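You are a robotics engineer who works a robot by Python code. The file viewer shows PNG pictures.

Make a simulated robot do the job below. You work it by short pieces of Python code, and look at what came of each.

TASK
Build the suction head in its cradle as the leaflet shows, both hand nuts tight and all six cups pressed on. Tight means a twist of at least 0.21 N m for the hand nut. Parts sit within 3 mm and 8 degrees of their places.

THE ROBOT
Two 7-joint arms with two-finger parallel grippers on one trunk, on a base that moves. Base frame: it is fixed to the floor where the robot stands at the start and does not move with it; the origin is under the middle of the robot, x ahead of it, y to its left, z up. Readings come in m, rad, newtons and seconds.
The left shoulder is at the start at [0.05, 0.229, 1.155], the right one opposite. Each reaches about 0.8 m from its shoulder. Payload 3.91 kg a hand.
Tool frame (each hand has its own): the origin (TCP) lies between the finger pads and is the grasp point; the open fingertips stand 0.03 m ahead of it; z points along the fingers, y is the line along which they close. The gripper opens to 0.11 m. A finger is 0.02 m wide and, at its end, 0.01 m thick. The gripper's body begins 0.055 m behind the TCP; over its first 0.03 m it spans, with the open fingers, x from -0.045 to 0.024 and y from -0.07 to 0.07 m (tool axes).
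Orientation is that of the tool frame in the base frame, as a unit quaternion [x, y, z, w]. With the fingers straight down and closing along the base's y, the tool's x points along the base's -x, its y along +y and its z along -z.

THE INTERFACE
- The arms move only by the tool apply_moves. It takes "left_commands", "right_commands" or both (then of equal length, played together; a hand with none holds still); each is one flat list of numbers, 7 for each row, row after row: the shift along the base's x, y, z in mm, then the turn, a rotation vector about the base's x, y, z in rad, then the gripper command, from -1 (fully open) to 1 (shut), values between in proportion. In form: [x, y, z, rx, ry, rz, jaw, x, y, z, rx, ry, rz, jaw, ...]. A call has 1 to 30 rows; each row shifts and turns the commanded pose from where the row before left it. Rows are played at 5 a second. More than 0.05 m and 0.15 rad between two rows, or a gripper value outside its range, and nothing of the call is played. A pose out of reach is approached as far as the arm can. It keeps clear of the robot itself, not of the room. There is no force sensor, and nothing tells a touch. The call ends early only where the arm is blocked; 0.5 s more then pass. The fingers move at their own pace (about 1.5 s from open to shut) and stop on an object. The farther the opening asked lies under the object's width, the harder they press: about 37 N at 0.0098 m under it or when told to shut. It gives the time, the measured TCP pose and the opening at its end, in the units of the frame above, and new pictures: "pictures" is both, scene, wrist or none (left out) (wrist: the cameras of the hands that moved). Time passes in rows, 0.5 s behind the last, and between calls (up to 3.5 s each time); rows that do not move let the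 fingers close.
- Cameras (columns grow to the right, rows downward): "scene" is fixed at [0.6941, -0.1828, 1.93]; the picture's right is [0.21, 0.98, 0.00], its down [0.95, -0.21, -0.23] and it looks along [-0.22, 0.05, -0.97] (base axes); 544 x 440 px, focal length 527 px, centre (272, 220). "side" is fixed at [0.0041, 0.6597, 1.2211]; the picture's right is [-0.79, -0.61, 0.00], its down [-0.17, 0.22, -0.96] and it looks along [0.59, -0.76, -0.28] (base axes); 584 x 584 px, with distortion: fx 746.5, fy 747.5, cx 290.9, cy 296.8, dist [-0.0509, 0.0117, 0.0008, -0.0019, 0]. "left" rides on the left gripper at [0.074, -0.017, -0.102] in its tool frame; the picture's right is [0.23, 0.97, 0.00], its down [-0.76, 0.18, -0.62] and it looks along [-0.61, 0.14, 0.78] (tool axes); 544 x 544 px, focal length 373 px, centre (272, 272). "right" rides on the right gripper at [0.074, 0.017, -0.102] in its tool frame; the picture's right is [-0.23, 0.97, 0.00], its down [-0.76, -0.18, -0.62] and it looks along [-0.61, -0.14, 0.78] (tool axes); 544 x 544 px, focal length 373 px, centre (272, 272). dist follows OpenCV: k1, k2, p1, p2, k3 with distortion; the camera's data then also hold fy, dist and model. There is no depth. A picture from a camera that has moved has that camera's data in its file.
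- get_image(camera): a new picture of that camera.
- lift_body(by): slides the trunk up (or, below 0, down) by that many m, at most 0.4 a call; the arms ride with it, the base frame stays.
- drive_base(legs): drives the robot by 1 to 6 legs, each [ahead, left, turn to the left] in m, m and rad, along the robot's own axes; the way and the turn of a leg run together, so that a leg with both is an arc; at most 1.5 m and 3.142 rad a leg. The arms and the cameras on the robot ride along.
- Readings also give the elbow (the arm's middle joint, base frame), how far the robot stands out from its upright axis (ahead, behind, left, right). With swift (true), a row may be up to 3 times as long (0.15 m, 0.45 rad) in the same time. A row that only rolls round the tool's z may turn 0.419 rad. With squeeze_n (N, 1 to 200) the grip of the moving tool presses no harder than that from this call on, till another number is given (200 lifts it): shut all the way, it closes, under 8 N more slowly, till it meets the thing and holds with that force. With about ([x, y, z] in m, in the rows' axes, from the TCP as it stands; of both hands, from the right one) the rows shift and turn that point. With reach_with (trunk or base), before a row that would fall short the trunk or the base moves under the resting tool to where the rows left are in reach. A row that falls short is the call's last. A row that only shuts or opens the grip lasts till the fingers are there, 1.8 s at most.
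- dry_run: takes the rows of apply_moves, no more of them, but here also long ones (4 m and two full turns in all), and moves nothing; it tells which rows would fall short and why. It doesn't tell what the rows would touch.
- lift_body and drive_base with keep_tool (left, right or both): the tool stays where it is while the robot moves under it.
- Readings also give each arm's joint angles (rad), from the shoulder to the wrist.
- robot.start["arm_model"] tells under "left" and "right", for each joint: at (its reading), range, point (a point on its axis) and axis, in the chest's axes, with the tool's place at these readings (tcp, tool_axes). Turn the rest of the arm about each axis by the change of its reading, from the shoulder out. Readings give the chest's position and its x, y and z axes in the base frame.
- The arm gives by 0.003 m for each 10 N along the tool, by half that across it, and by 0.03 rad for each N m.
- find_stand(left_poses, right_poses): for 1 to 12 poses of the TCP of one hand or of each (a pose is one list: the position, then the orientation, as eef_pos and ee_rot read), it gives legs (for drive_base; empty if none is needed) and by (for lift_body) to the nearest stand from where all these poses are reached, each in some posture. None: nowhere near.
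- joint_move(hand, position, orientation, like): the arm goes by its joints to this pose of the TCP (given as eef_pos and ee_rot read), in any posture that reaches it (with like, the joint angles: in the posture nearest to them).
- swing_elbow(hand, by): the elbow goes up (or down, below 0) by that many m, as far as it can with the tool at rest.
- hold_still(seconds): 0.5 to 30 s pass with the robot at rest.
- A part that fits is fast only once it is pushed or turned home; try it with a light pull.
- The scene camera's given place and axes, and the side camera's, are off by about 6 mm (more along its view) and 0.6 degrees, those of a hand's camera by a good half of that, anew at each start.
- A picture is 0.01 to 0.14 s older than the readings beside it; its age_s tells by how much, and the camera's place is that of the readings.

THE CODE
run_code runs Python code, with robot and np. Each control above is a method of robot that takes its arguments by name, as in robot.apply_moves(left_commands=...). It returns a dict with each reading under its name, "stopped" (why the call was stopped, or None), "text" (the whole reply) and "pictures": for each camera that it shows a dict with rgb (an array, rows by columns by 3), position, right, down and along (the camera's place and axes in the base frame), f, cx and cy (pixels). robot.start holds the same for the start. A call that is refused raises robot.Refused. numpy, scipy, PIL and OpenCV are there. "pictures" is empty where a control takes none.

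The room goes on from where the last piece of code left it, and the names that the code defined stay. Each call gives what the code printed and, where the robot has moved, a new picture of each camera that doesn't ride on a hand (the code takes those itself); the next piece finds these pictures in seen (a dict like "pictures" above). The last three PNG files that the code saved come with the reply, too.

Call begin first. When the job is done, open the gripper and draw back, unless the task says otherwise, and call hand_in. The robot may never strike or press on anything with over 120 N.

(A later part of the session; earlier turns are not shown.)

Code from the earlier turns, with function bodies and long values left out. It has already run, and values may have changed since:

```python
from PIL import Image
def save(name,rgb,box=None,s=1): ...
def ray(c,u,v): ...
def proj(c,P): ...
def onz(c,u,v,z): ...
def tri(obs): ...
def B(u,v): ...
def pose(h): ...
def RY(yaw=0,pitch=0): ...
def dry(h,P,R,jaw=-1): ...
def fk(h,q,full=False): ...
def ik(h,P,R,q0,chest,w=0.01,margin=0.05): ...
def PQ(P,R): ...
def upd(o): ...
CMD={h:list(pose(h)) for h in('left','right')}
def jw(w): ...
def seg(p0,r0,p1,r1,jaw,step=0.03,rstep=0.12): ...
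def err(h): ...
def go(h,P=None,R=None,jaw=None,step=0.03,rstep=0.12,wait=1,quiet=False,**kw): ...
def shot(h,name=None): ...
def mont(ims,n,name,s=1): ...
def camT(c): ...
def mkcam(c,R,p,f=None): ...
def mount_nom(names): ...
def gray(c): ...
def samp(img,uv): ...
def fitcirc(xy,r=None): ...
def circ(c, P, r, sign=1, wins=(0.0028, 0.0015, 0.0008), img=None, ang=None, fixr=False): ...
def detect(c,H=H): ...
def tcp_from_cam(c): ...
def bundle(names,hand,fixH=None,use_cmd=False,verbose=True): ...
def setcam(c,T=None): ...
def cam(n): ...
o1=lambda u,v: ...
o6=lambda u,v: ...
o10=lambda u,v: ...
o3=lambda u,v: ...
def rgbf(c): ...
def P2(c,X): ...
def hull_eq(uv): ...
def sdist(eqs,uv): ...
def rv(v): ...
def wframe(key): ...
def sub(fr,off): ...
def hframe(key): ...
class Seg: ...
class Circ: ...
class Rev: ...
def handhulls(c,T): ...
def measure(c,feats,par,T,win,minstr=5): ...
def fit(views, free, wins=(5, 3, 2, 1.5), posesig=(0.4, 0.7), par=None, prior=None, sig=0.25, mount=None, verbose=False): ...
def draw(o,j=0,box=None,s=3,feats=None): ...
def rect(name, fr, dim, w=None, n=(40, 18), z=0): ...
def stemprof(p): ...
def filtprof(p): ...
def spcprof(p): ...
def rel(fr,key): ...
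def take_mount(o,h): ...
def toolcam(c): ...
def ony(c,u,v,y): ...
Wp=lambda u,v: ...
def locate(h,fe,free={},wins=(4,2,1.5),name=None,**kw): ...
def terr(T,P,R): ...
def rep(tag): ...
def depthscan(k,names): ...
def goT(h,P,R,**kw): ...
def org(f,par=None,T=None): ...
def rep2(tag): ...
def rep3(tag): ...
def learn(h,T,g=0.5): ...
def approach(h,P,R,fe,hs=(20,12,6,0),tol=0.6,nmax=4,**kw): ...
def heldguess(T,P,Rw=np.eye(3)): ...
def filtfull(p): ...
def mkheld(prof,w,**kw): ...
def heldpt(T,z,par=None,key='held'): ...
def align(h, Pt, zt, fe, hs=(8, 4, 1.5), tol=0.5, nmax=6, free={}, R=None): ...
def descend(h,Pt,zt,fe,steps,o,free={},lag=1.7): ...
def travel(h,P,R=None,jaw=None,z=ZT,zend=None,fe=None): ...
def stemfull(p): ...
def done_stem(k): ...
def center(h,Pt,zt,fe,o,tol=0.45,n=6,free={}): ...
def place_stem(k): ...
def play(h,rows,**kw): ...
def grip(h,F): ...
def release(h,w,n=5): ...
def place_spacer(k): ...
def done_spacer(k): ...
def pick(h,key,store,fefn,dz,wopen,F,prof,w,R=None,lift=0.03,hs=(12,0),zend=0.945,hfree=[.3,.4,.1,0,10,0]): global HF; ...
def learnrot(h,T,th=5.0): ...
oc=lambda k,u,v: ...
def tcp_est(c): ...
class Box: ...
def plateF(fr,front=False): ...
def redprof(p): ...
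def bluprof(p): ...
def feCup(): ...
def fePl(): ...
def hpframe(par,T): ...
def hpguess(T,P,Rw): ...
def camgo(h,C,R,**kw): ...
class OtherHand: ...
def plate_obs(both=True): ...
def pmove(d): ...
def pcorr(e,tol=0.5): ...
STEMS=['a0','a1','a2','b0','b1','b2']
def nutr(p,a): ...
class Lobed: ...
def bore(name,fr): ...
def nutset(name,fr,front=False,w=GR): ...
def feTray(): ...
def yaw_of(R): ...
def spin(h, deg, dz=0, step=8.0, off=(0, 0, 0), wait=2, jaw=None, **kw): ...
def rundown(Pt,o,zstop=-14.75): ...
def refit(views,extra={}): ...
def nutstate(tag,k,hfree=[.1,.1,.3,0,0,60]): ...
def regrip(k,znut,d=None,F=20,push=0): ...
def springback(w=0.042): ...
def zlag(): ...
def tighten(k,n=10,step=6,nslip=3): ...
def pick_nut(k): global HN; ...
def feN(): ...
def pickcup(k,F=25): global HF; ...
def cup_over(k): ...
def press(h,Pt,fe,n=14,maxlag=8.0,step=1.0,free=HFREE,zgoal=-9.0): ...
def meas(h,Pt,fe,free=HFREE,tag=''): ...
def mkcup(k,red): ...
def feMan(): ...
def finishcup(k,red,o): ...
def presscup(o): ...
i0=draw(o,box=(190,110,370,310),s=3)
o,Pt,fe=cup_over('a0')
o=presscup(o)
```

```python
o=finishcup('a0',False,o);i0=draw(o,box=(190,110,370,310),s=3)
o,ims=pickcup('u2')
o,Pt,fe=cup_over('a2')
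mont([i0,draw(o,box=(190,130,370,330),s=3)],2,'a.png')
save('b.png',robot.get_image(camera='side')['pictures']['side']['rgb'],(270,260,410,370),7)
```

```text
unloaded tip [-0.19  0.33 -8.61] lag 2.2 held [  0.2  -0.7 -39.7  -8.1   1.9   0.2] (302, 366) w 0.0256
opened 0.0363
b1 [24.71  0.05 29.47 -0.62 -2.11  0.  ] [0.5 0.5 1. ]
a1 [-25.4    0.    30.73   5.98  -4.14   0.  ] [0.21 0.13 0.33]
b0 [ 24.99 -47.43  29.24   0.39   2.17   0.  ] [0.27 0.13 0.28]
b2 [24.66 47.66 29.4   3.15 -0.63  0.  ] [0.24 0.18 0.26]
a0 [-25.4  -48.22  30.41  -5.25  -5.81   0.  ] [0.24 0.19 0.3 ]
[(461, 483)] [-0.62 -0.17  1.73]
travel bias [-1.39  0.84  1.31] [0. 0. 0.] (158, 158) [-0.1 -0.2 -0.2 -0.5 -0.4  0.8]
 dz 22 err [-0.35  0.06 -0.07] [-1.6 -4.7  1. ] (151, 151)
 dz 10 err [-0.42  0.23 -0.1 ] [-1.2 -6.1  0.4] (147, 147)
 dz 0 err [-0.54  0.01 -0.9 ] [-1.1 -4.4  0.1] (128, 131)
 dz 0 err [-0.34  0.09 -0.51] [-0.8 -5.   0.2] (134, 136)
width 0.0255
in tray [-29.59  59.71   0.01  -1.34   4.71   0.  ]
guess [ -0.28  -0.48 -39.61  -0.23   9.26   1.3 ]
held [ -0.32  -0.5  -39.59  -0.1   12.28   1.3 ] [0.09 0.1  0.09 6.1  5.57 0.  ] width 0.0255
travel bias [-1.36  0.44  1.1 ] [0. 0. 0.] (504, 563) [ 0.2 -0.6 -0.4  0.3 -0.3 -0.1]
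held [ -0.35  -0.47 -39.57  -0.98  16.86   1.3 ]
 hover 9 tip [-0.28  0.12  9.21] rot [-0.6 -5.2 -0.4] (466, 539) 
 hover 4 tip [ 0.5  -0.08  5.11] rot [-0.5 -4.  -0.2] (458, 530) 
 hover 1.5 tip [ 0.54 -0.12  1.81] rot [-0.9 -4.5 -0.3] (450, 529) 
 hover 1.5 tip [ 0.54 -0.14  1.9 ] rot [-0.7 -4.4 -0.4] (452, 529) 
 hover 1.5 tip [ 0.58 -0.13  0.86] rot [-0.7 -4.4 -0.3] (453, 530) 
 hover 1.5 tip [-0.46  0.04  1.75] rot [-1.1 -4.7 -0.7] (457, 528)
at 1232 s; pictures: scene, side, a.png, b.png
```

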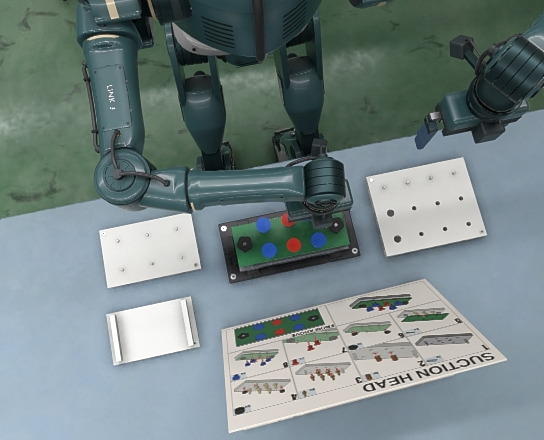

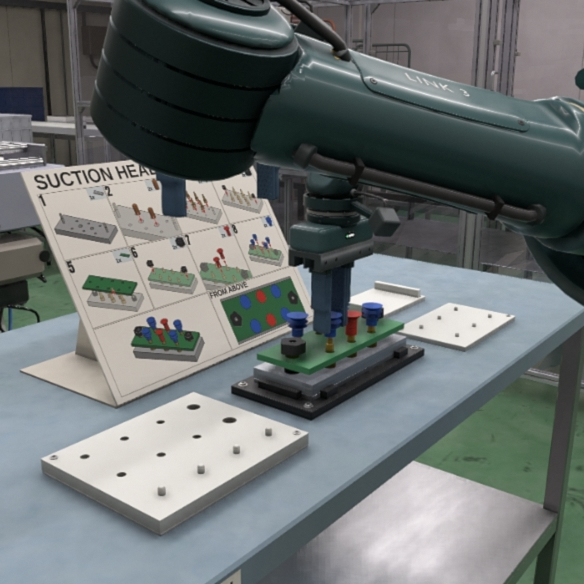

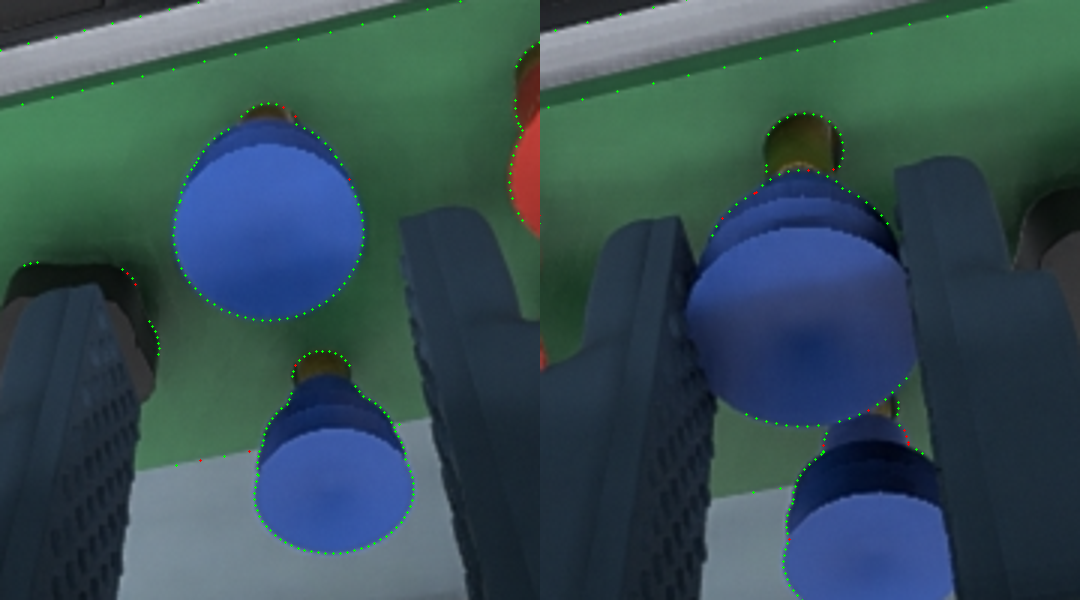

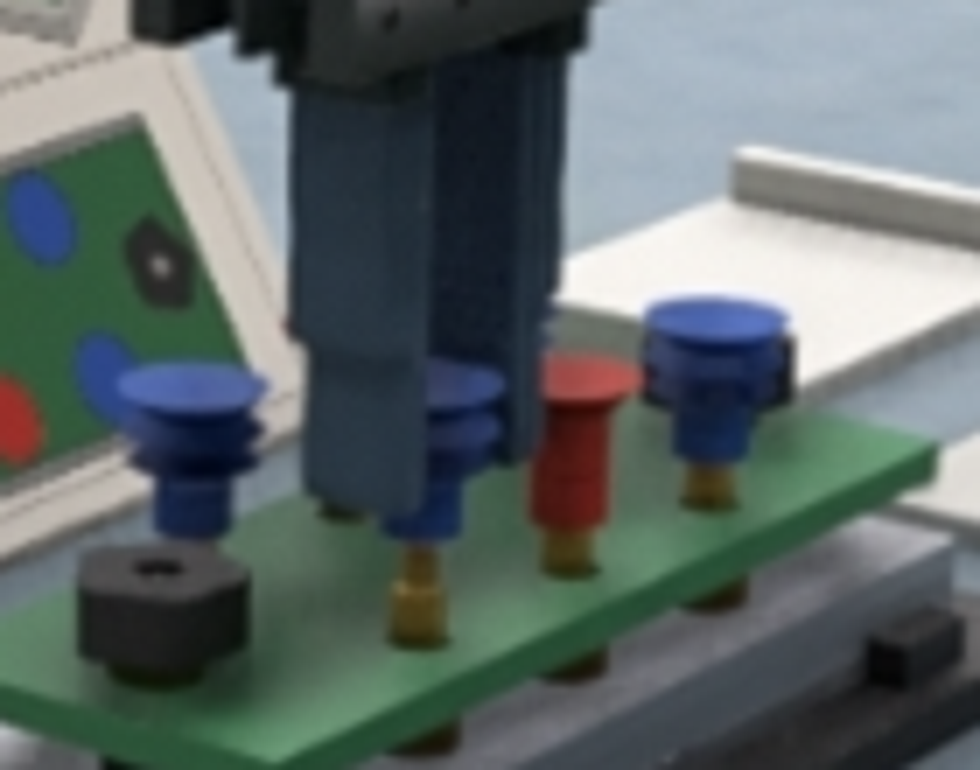

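```python
o=presscup(o)
mont([draw(o,box=(160,100,400,340),s=4)],1,'a.png')
save('b.png',robot.get_image(camera='side')['pictures']['side']['rgb'],(270,260,410,370),7)
```

```text
down 0 tip [-0.43  0.07  0.03] rot [-1.3 -4.1 -0.2] (459, 523) [ -0.36  -0.47 -39.41  -1.11   9.68   1.3 ]
 down -1.5 tip [-0.24 -0.05 -1.2 ] rot [-0.7 -5.4 -0.5] (465, 526) [ -0.36  -0.46 -39.5   -1.38  14.96   1.3 ]
 down -3 tip [-0.22  0.21 -1.87] rot [-4.8 -2.7 -0.7] (445, 523) [ -0.36  -0.46 -39.45  -1.31  14.23   1.3 ]
 down -4 tip [-0.16  0.21 -2.76] rot [-4.8 -3.7 -0.5] (447, 520) [ -0.36  -0.46 -39.48  -1.33  15.48   1.3 ]
 down -5 tip [-0.16  0.24 -3.48] rot [-2.3 -6.  -0.3] (442, 514) [ -0.36  -0.47 -39.45  -1.19  13.6    1.3 ]
 down -6 tip [-0.14  0.28 -3.51] rot [-2.1 -6.8 -0.4] (440, 514) [ -0.36  -0.47 -39.43  -1.24  13.11   1.3 ]
 LAG
 press tip [-0.1   0.36 -4.31] lag 2.8 held [ -0.4  -0.5 -39.4  -1.3  13.8   1.3] (431, 507) w 0.0255
 press tip [-0.1   0.36 -5.05] lag 3.2 held [ -0.4  -0.5 -39.5  -1.4  17.2   1.3] (424, 495) w 0.0255
 press tip [-0.09  0.41 -5.41] lag 3.8 held [ -0.4  -0.5 -39.6  -1.6  18.9   1.3] (423, 492) w 0.0255
 press tip [-0.08  0.43 -5.39] lag 4.8 held [ -0.4  -0.5 -39.5  -1.4  17.5   1.3] (429, 492) w 0.0255
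 press tip [-0.11  0.27 -7.25] lag 3.9 held [ -0.4  -0.5 -39.5  -1.8  18.8   1.3] (405, 478) w 0.0255
 press tip [-0.13  0.29 -8.33] lag 3.8 held [ -0.4  -0.5 -39.5  -1.8  19.    1.3] (394, 472) w 0.0255
 press tip [-0.15  0.32 -8.49] lag 4.7 held [ -0.4  -0.5 -39.5  -1.8  19.1   1.3] (391, 476) w 0.0255
 press tip [-0.14  0.31 -8.49] lag 5.6 held [ -0.4  -0.5 -39.4  -1.8  16.8   1.3] (390, 473) w 0.0255
 press tip [-0.09  0.51 -8.71] lag 6.4 held [ -0.4  -0.5 -39.5  -1.8  19.8   1.3] (392, 469) w 0.0255
 press tip [-0.09  0.57 -8.69] lag 7.5 held [ -0.4  -0.5 -39.5  -1.8  18.4   1.3] (398, 470) w 0.0255
 press tip [-0.08  0.64 -8.72] lag 8.4 held [ -0.4  -0.5 -39.5  -1.7  17.8   1.3] (400, 473) w 0.0255
at 1244 s; pictures: scene, side, a.png, b.png
```

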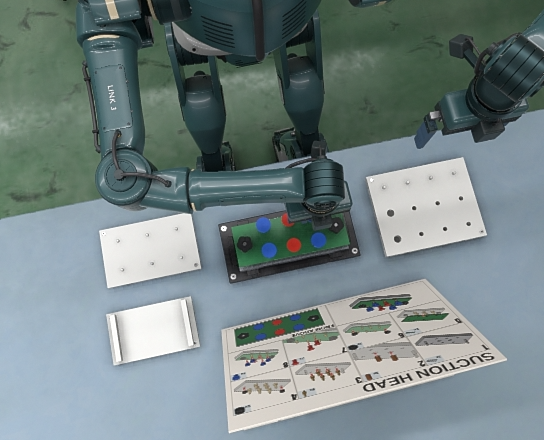

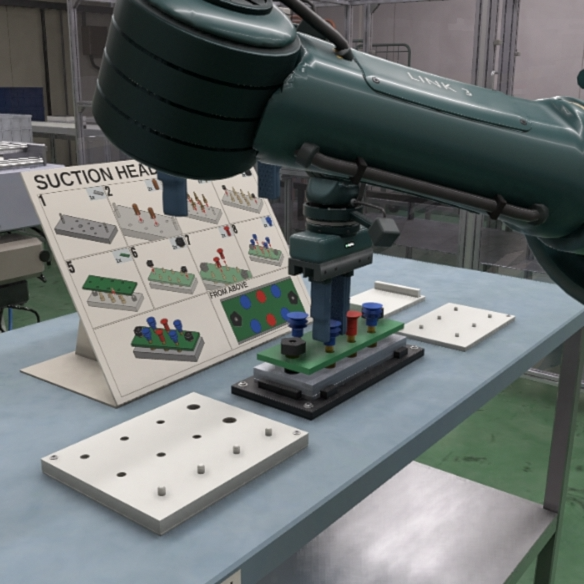

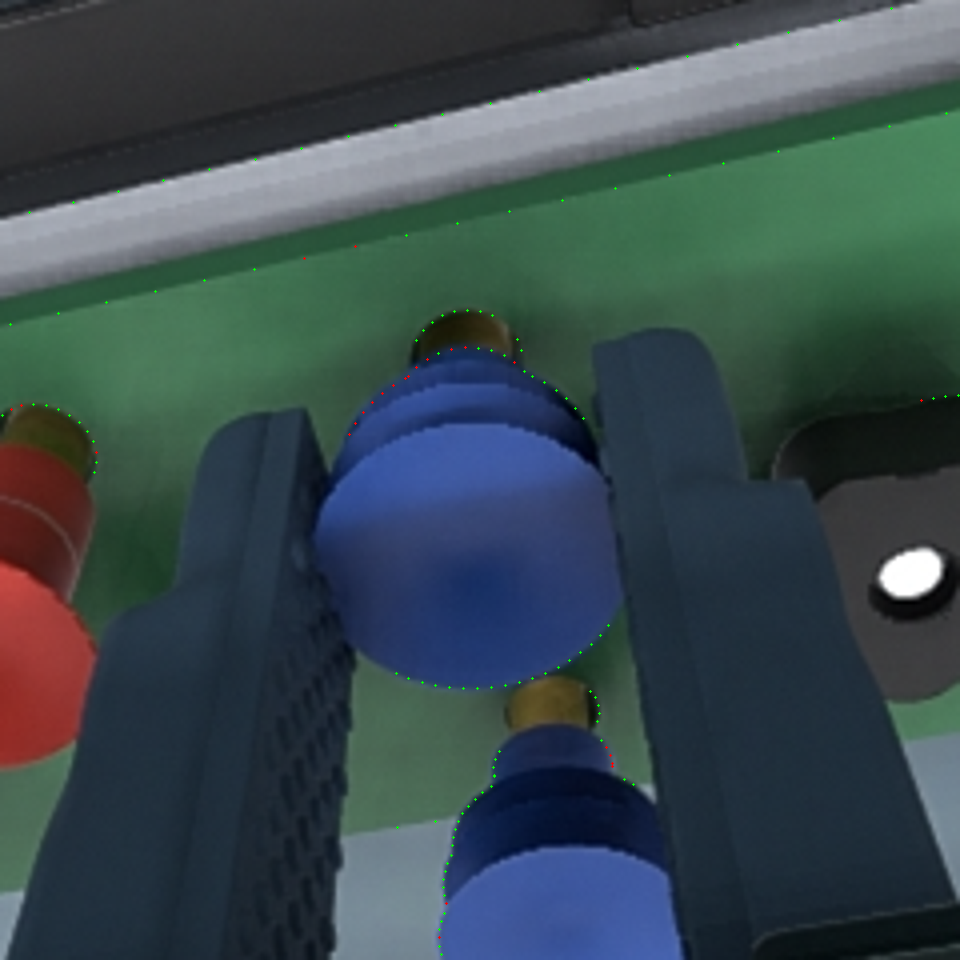

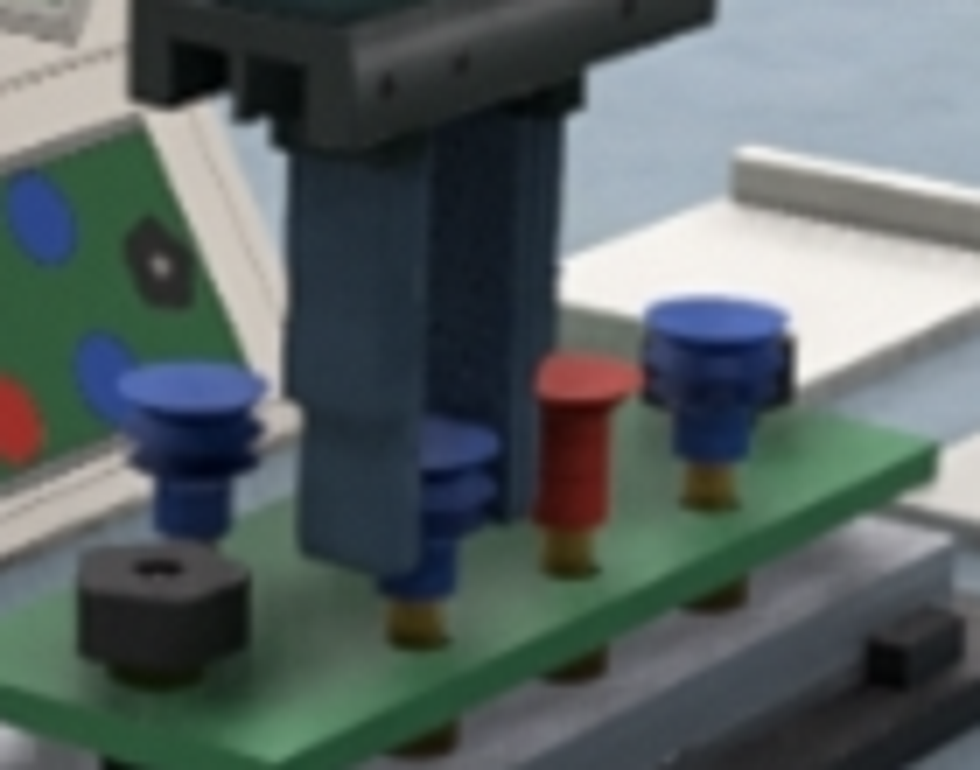

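```python
o=finishcup('a2',False,o)
V=[]
go('right',[0.42,-0.095,1.01],RY(0),jaw=-1,wait=3,quiet=True)
for P in ([0.42,-0.095,0.98],[0.39,-0.17,0.96],[0.39,-0.03,0.96]):
    go('right',P,RY(0),wait=3,quiet=True);V.append(shot('right'))
mont([np.array(Image.fromarray(np.asarray(c['rgb']).astype(np.uint8))) for c in V],3,'a.png')
```

```text
unloaded tip [-0.21  0.41 -8.72] lag 2.4 held [ -0.4  -0.5 -39.4  -1.8  16.8   1.3] (391, 468) w 0.0255
opened 0.0364
b1 [24.71  0.05 29.47 -0.62 -2.11  0.  ] [0.5 0.5 1. ]
a1 [-25.3    0.57  30.59   0.01  -3.34   0.  ] [0.24 0.23 0.55]
b0 [ 24.94 -47.47  29.3    0.8    7.79   0.  ] [0.31 0.33 0.42]
b2 [24.75 47.78 29.28  1.83  3.23  0.  ] [0.26 0.11 0.28]
a0 [-25.23 -47.7   30.39 -12.57 -11.42   0.  ] [0.19 0.28 0.3 ]
a2 [-25.21  47.99  30.43  -5.58  -4.49   0.  ] [0.25 0.19 0.29]
[(558, 579)] [-0.82  0.32  1.3 ]
at 1254 s; pictures: scene, side, a.png
```

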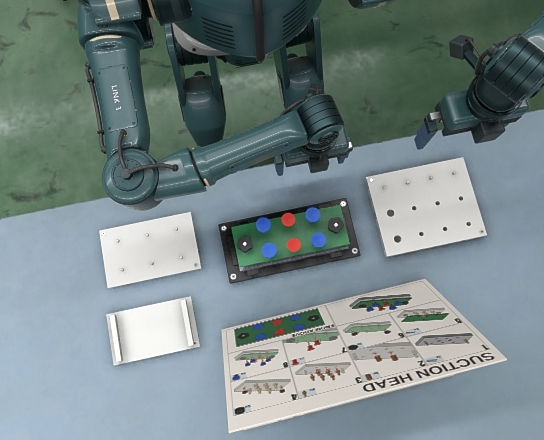

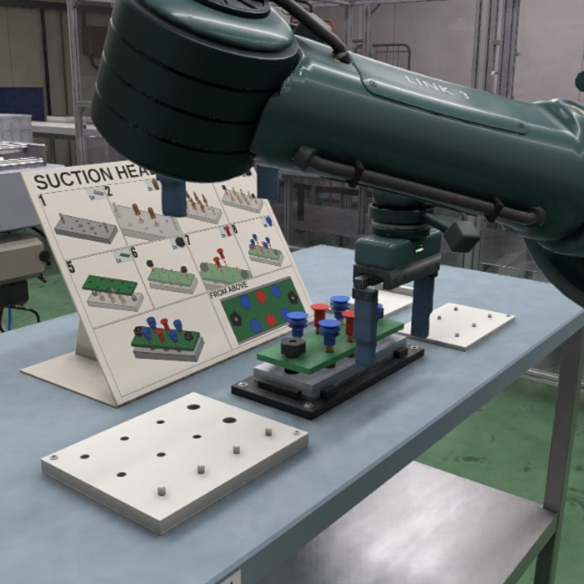

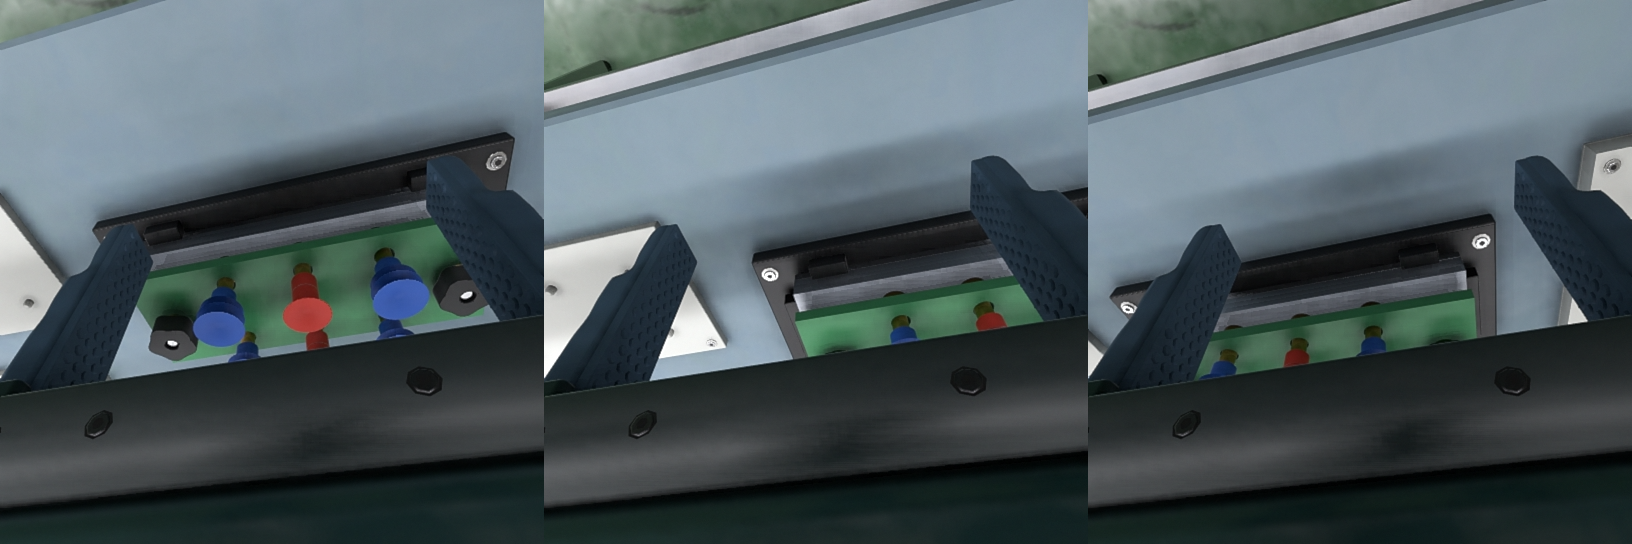

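```python
for P,R in (([0.40,-0.095,0.99],RY(0,20)),([0.38,-0.095,0.95],RY(0,35)),([0.46,-0.095,1.03],RY(0,0)),([0.53,-0.095,1.03],RY(0,-10))):
    if P[0]>0.45 and CMD['right'][0][2]<1.0: go('right',[*CMD['right'][0][:2],1.03],wait=0,quiet=True)
    go('right',P,R,wait=3,quiet=True);V.append(shot('right'))
mont([np.array(Image.fromarray(np.asarray(c['rgb']).astype(np.uint8)))[:400] for c in V[3:]],2,'a.png')
free={'man':[1,1,.5,8,8,8],'plr':[.6,.6,.3,8,8,8]}
free.update({'m'+k:[.5,.5,0,0,0,0] for k in STEMS});free.update({'c'+k:[.5,.5,1,20,20,0] for k in STEMS});free.update({'nL':[.3,.3,.5,10,10,50],'nR':[.3,.3,.5,10,10,50]})
oo=fit([(c,feMan()) for c in V],free,wins=(4,3,2,1.5),verbose=True)
```

```text
man [514.14 -94.95 882.2    1.05   3.05  -1.47] sd [0.06 0.09 0.13 0.83 2.61 0.57]
plr [-0.75  0.43 19.56  0.29 -0.79 -0.23] sd [0.06 0.09 0.12 0.97 2.69 0.63]
ma0 [-25.03 -48.25   0.12   0.     0.     0.  ] sd [0.39 0.19 0.   0.   0.   0.  ]
ma1 [-24.89   0.32   0.13   0.     0.     0.  ] sd [0.3  0.13 0.   0.   0.   0.  ]
ma2 [-24.91  48.03   0.07   0.     0.     0.  ] sd [0.49 0.16 0.   0.   0.   0.  ]
mb0 [ 24.95 -47.58   0.16   0.     0.     0.  ] sd [0.49 0.23 0.   0.   0.   0.  ]
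mb1 [25.05 -0.44  0.13  0.    0.    0.  ] sd [0.5 0.5 0.  0.  0.  0. ]
mb2 [24.93 47.89  0.08  0.    0.    0.  ] sd [0.5  0.29 0.   0.   0.   0.  ]
ca0 [-25.26 -48.11  29.39   1.62   0.61   0.  ] sd [0.15 0.11 0.09 3.14 5.73 0.  ]
ca1 [-24.8    0.31  29.38  -0.18 -11.72   0.  ] sd [0.14 0.1  0.08 1.96 4.88 0.  ]
ca2 [-24.99  48.12  29.34  -1.97  -1.33   0.  ] sd [0.15 0.1  0.09 2.66 5.9  0.  ]
cb0 [ 24.93 -47.41  29.49  -3.01  -6.53   0.  ] sd [0.16 0.11 0.19 3.32 6.19 0.  ]
cb1 [24.68  0.1  29.55 -0.76 -8.27  0.  ] sd [0.18 0.1  0.19 2.49 6.08 0.  ]
cb2 [24.6  47.76 29.16 -4.04  4.28  0.  ] sd [0.15 0.11 0.19 2.91 5.62 0.  ]
nL [ -0.13  89.99  19.74   6.55  -3.25 -37.9 ] sd [0.1  0.12 0.15 5.72 5.55 7.23]
nR [   0.08  -89.98   19.6     3.09   -5.75 -225.85] sd [0.1  0.11 0.14 4.1  4.55 6.48]
0 (520, 543) 0.145 [ 0.4  -0.67  0.45 -0.29  0.19  0.04]
1 (129, 129) 0.148 [-0.23 -0.25 -0.36  0.01  0.19 -0.18]
2 (155, 155) 0.148 [-0.57  0.01 -0.79 -0.2   0.38  0.22]
3 (711, 739) 0.167 [-0.18 -0.54 -0.8   0.1   0.84 -0.39]
4 (579, 645) 0.181 [ 0.08 -0.66 -0.22 -0.72 -0.02 -0.19]
5 (700, 740) 0.16 [-0.26 -0.1  -0.24 -0.01 -0.65 -0.48]
6 (676, 746) 0.188 [-0.62 -0.71 -0.23 -0.29  0.03 -0.68]
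at 1261 s; pictures: scene, side, a.png
```

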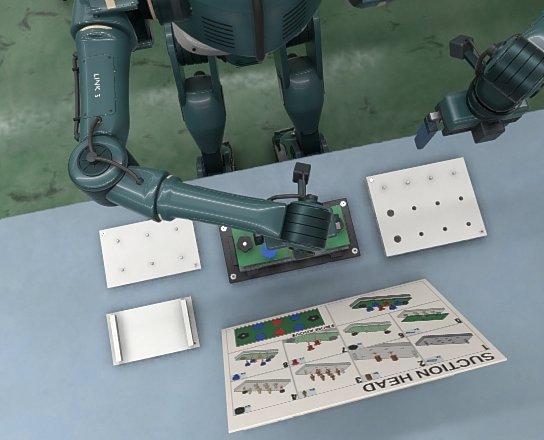

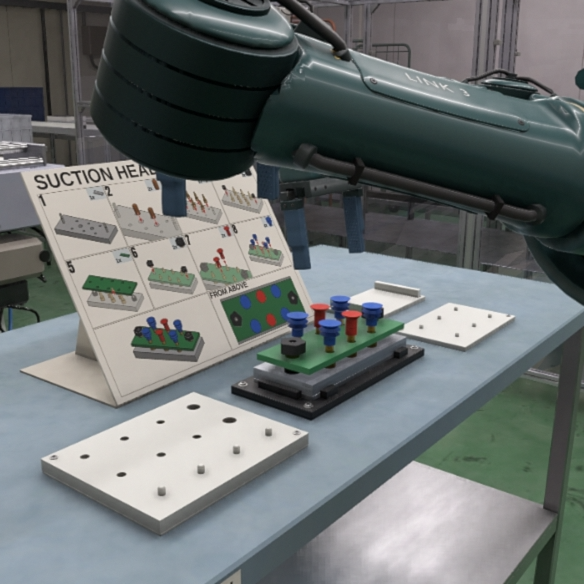

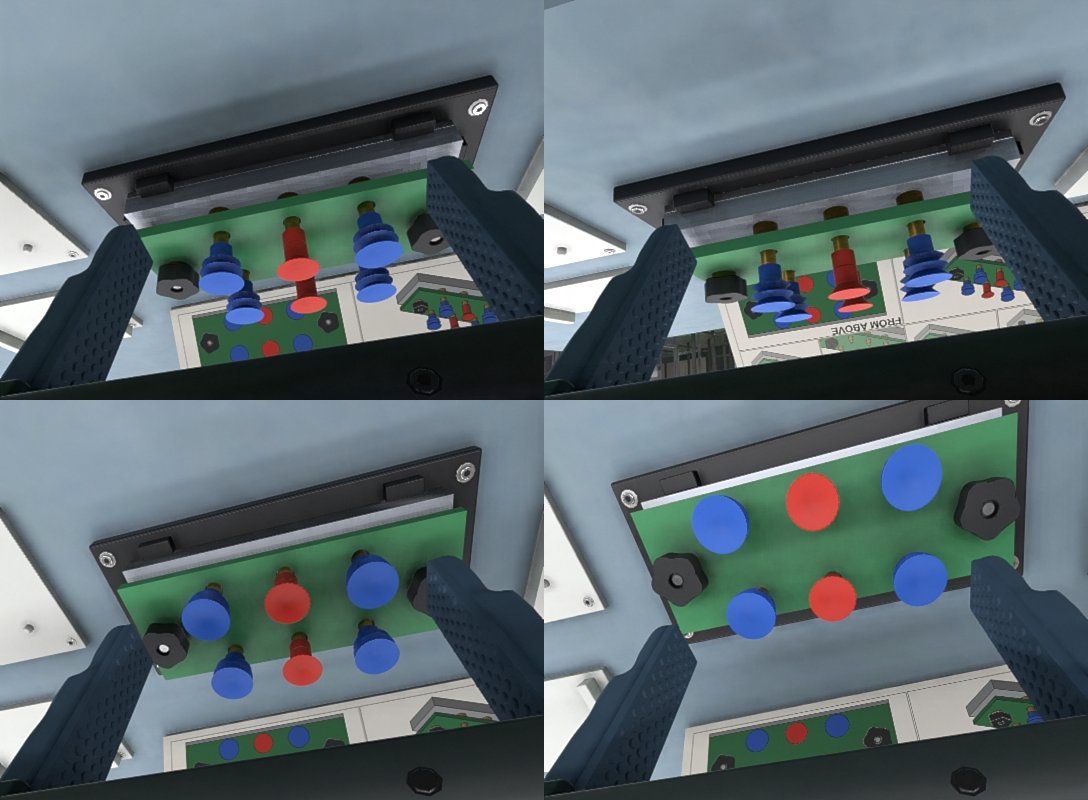

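```python
go('right',[0.50,-0.12,1.10],RY(0),wait=0,quiet=True)
go('right',[0.40,-0.32,1.13],RY(0),jaw=-1,wait=3)
go('left',[0.40,0.26,1.14],RY(0),jaw=-1,wait=3)
robot.hold_still(seconds=3)
sd=robot.get_image(camera='side')['pictures']['side']['rgb'];sc=robot.get_image(camera='scene')['pictures']['scene']['rgb']
save('b.png',sd,(220,280,440,430),5)
save('a.png',sc,(90,150,510,440),3)
```

```text
right at [ 0.4  -0.32  1.13] err mm [-1.4 -1.6  1.9] mrad [2. 0. 2.] w 0.1098
left at [0.4  0.26 1.14] err mm [-1.7  1.9 12.7] mrad [-6.  6.  2.] w 0.1101
at 1269 s; pictures: scene, side, b.png, a.png
```

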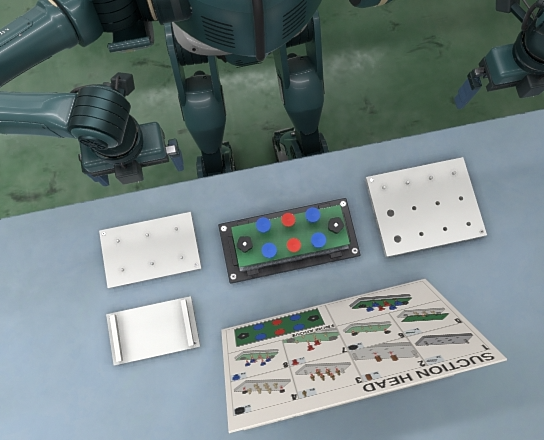

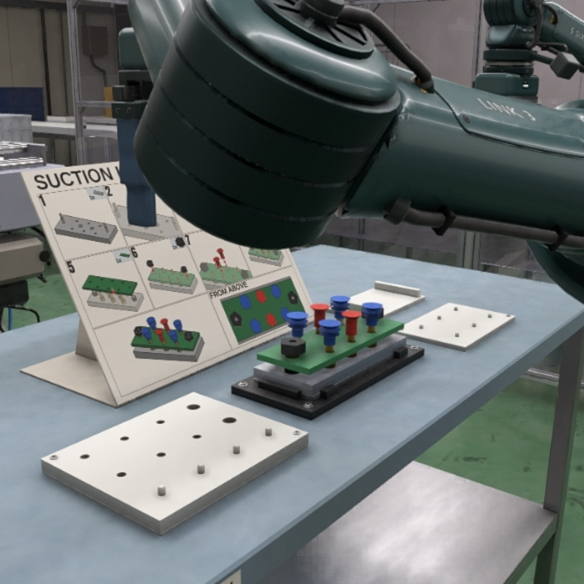

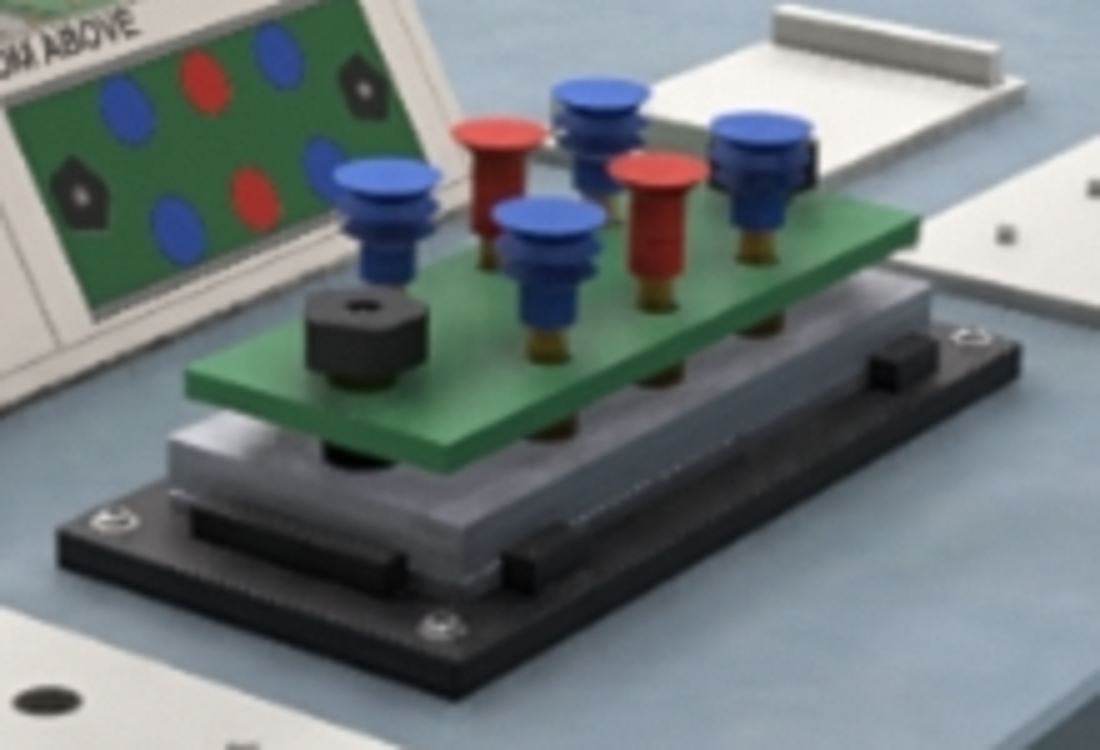

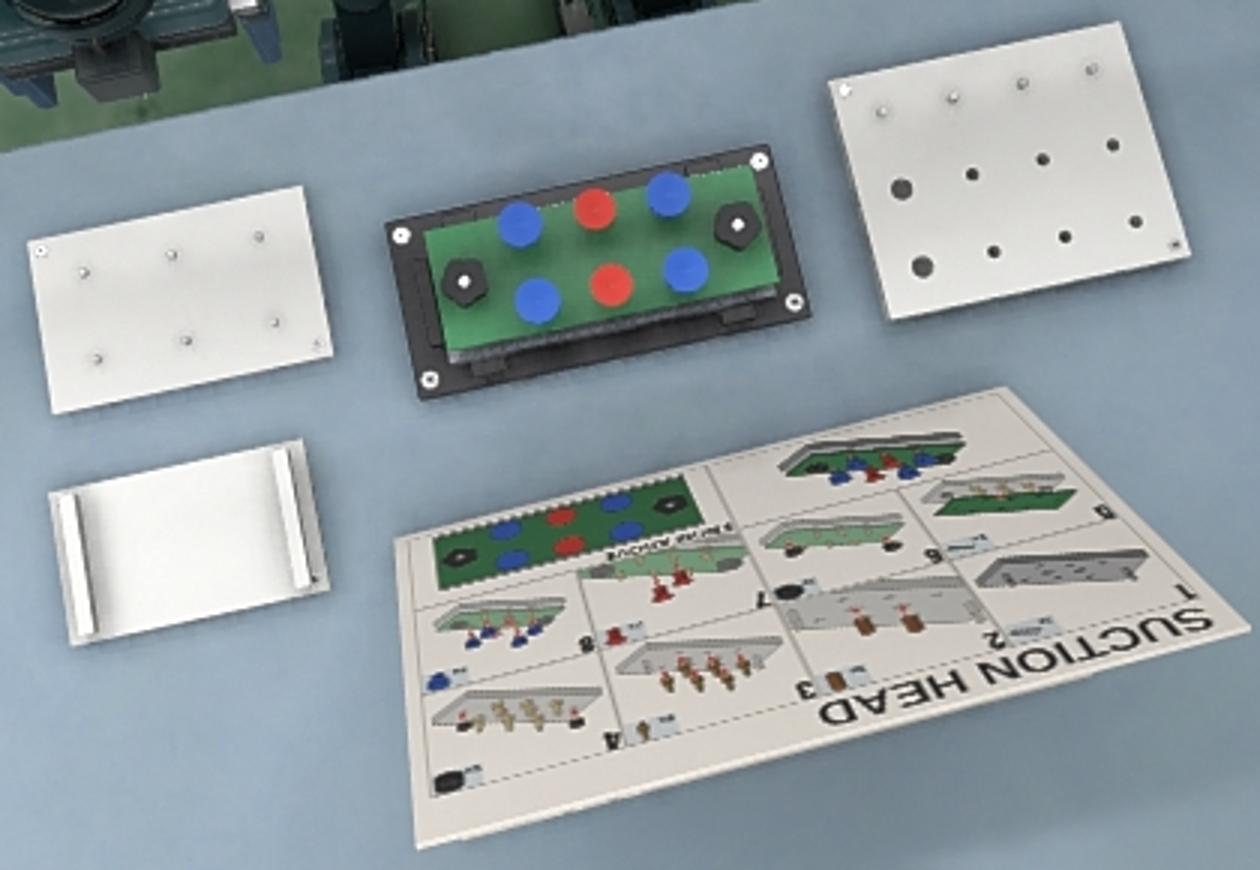

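Request:
hand_in()

```text
Handed in.
```

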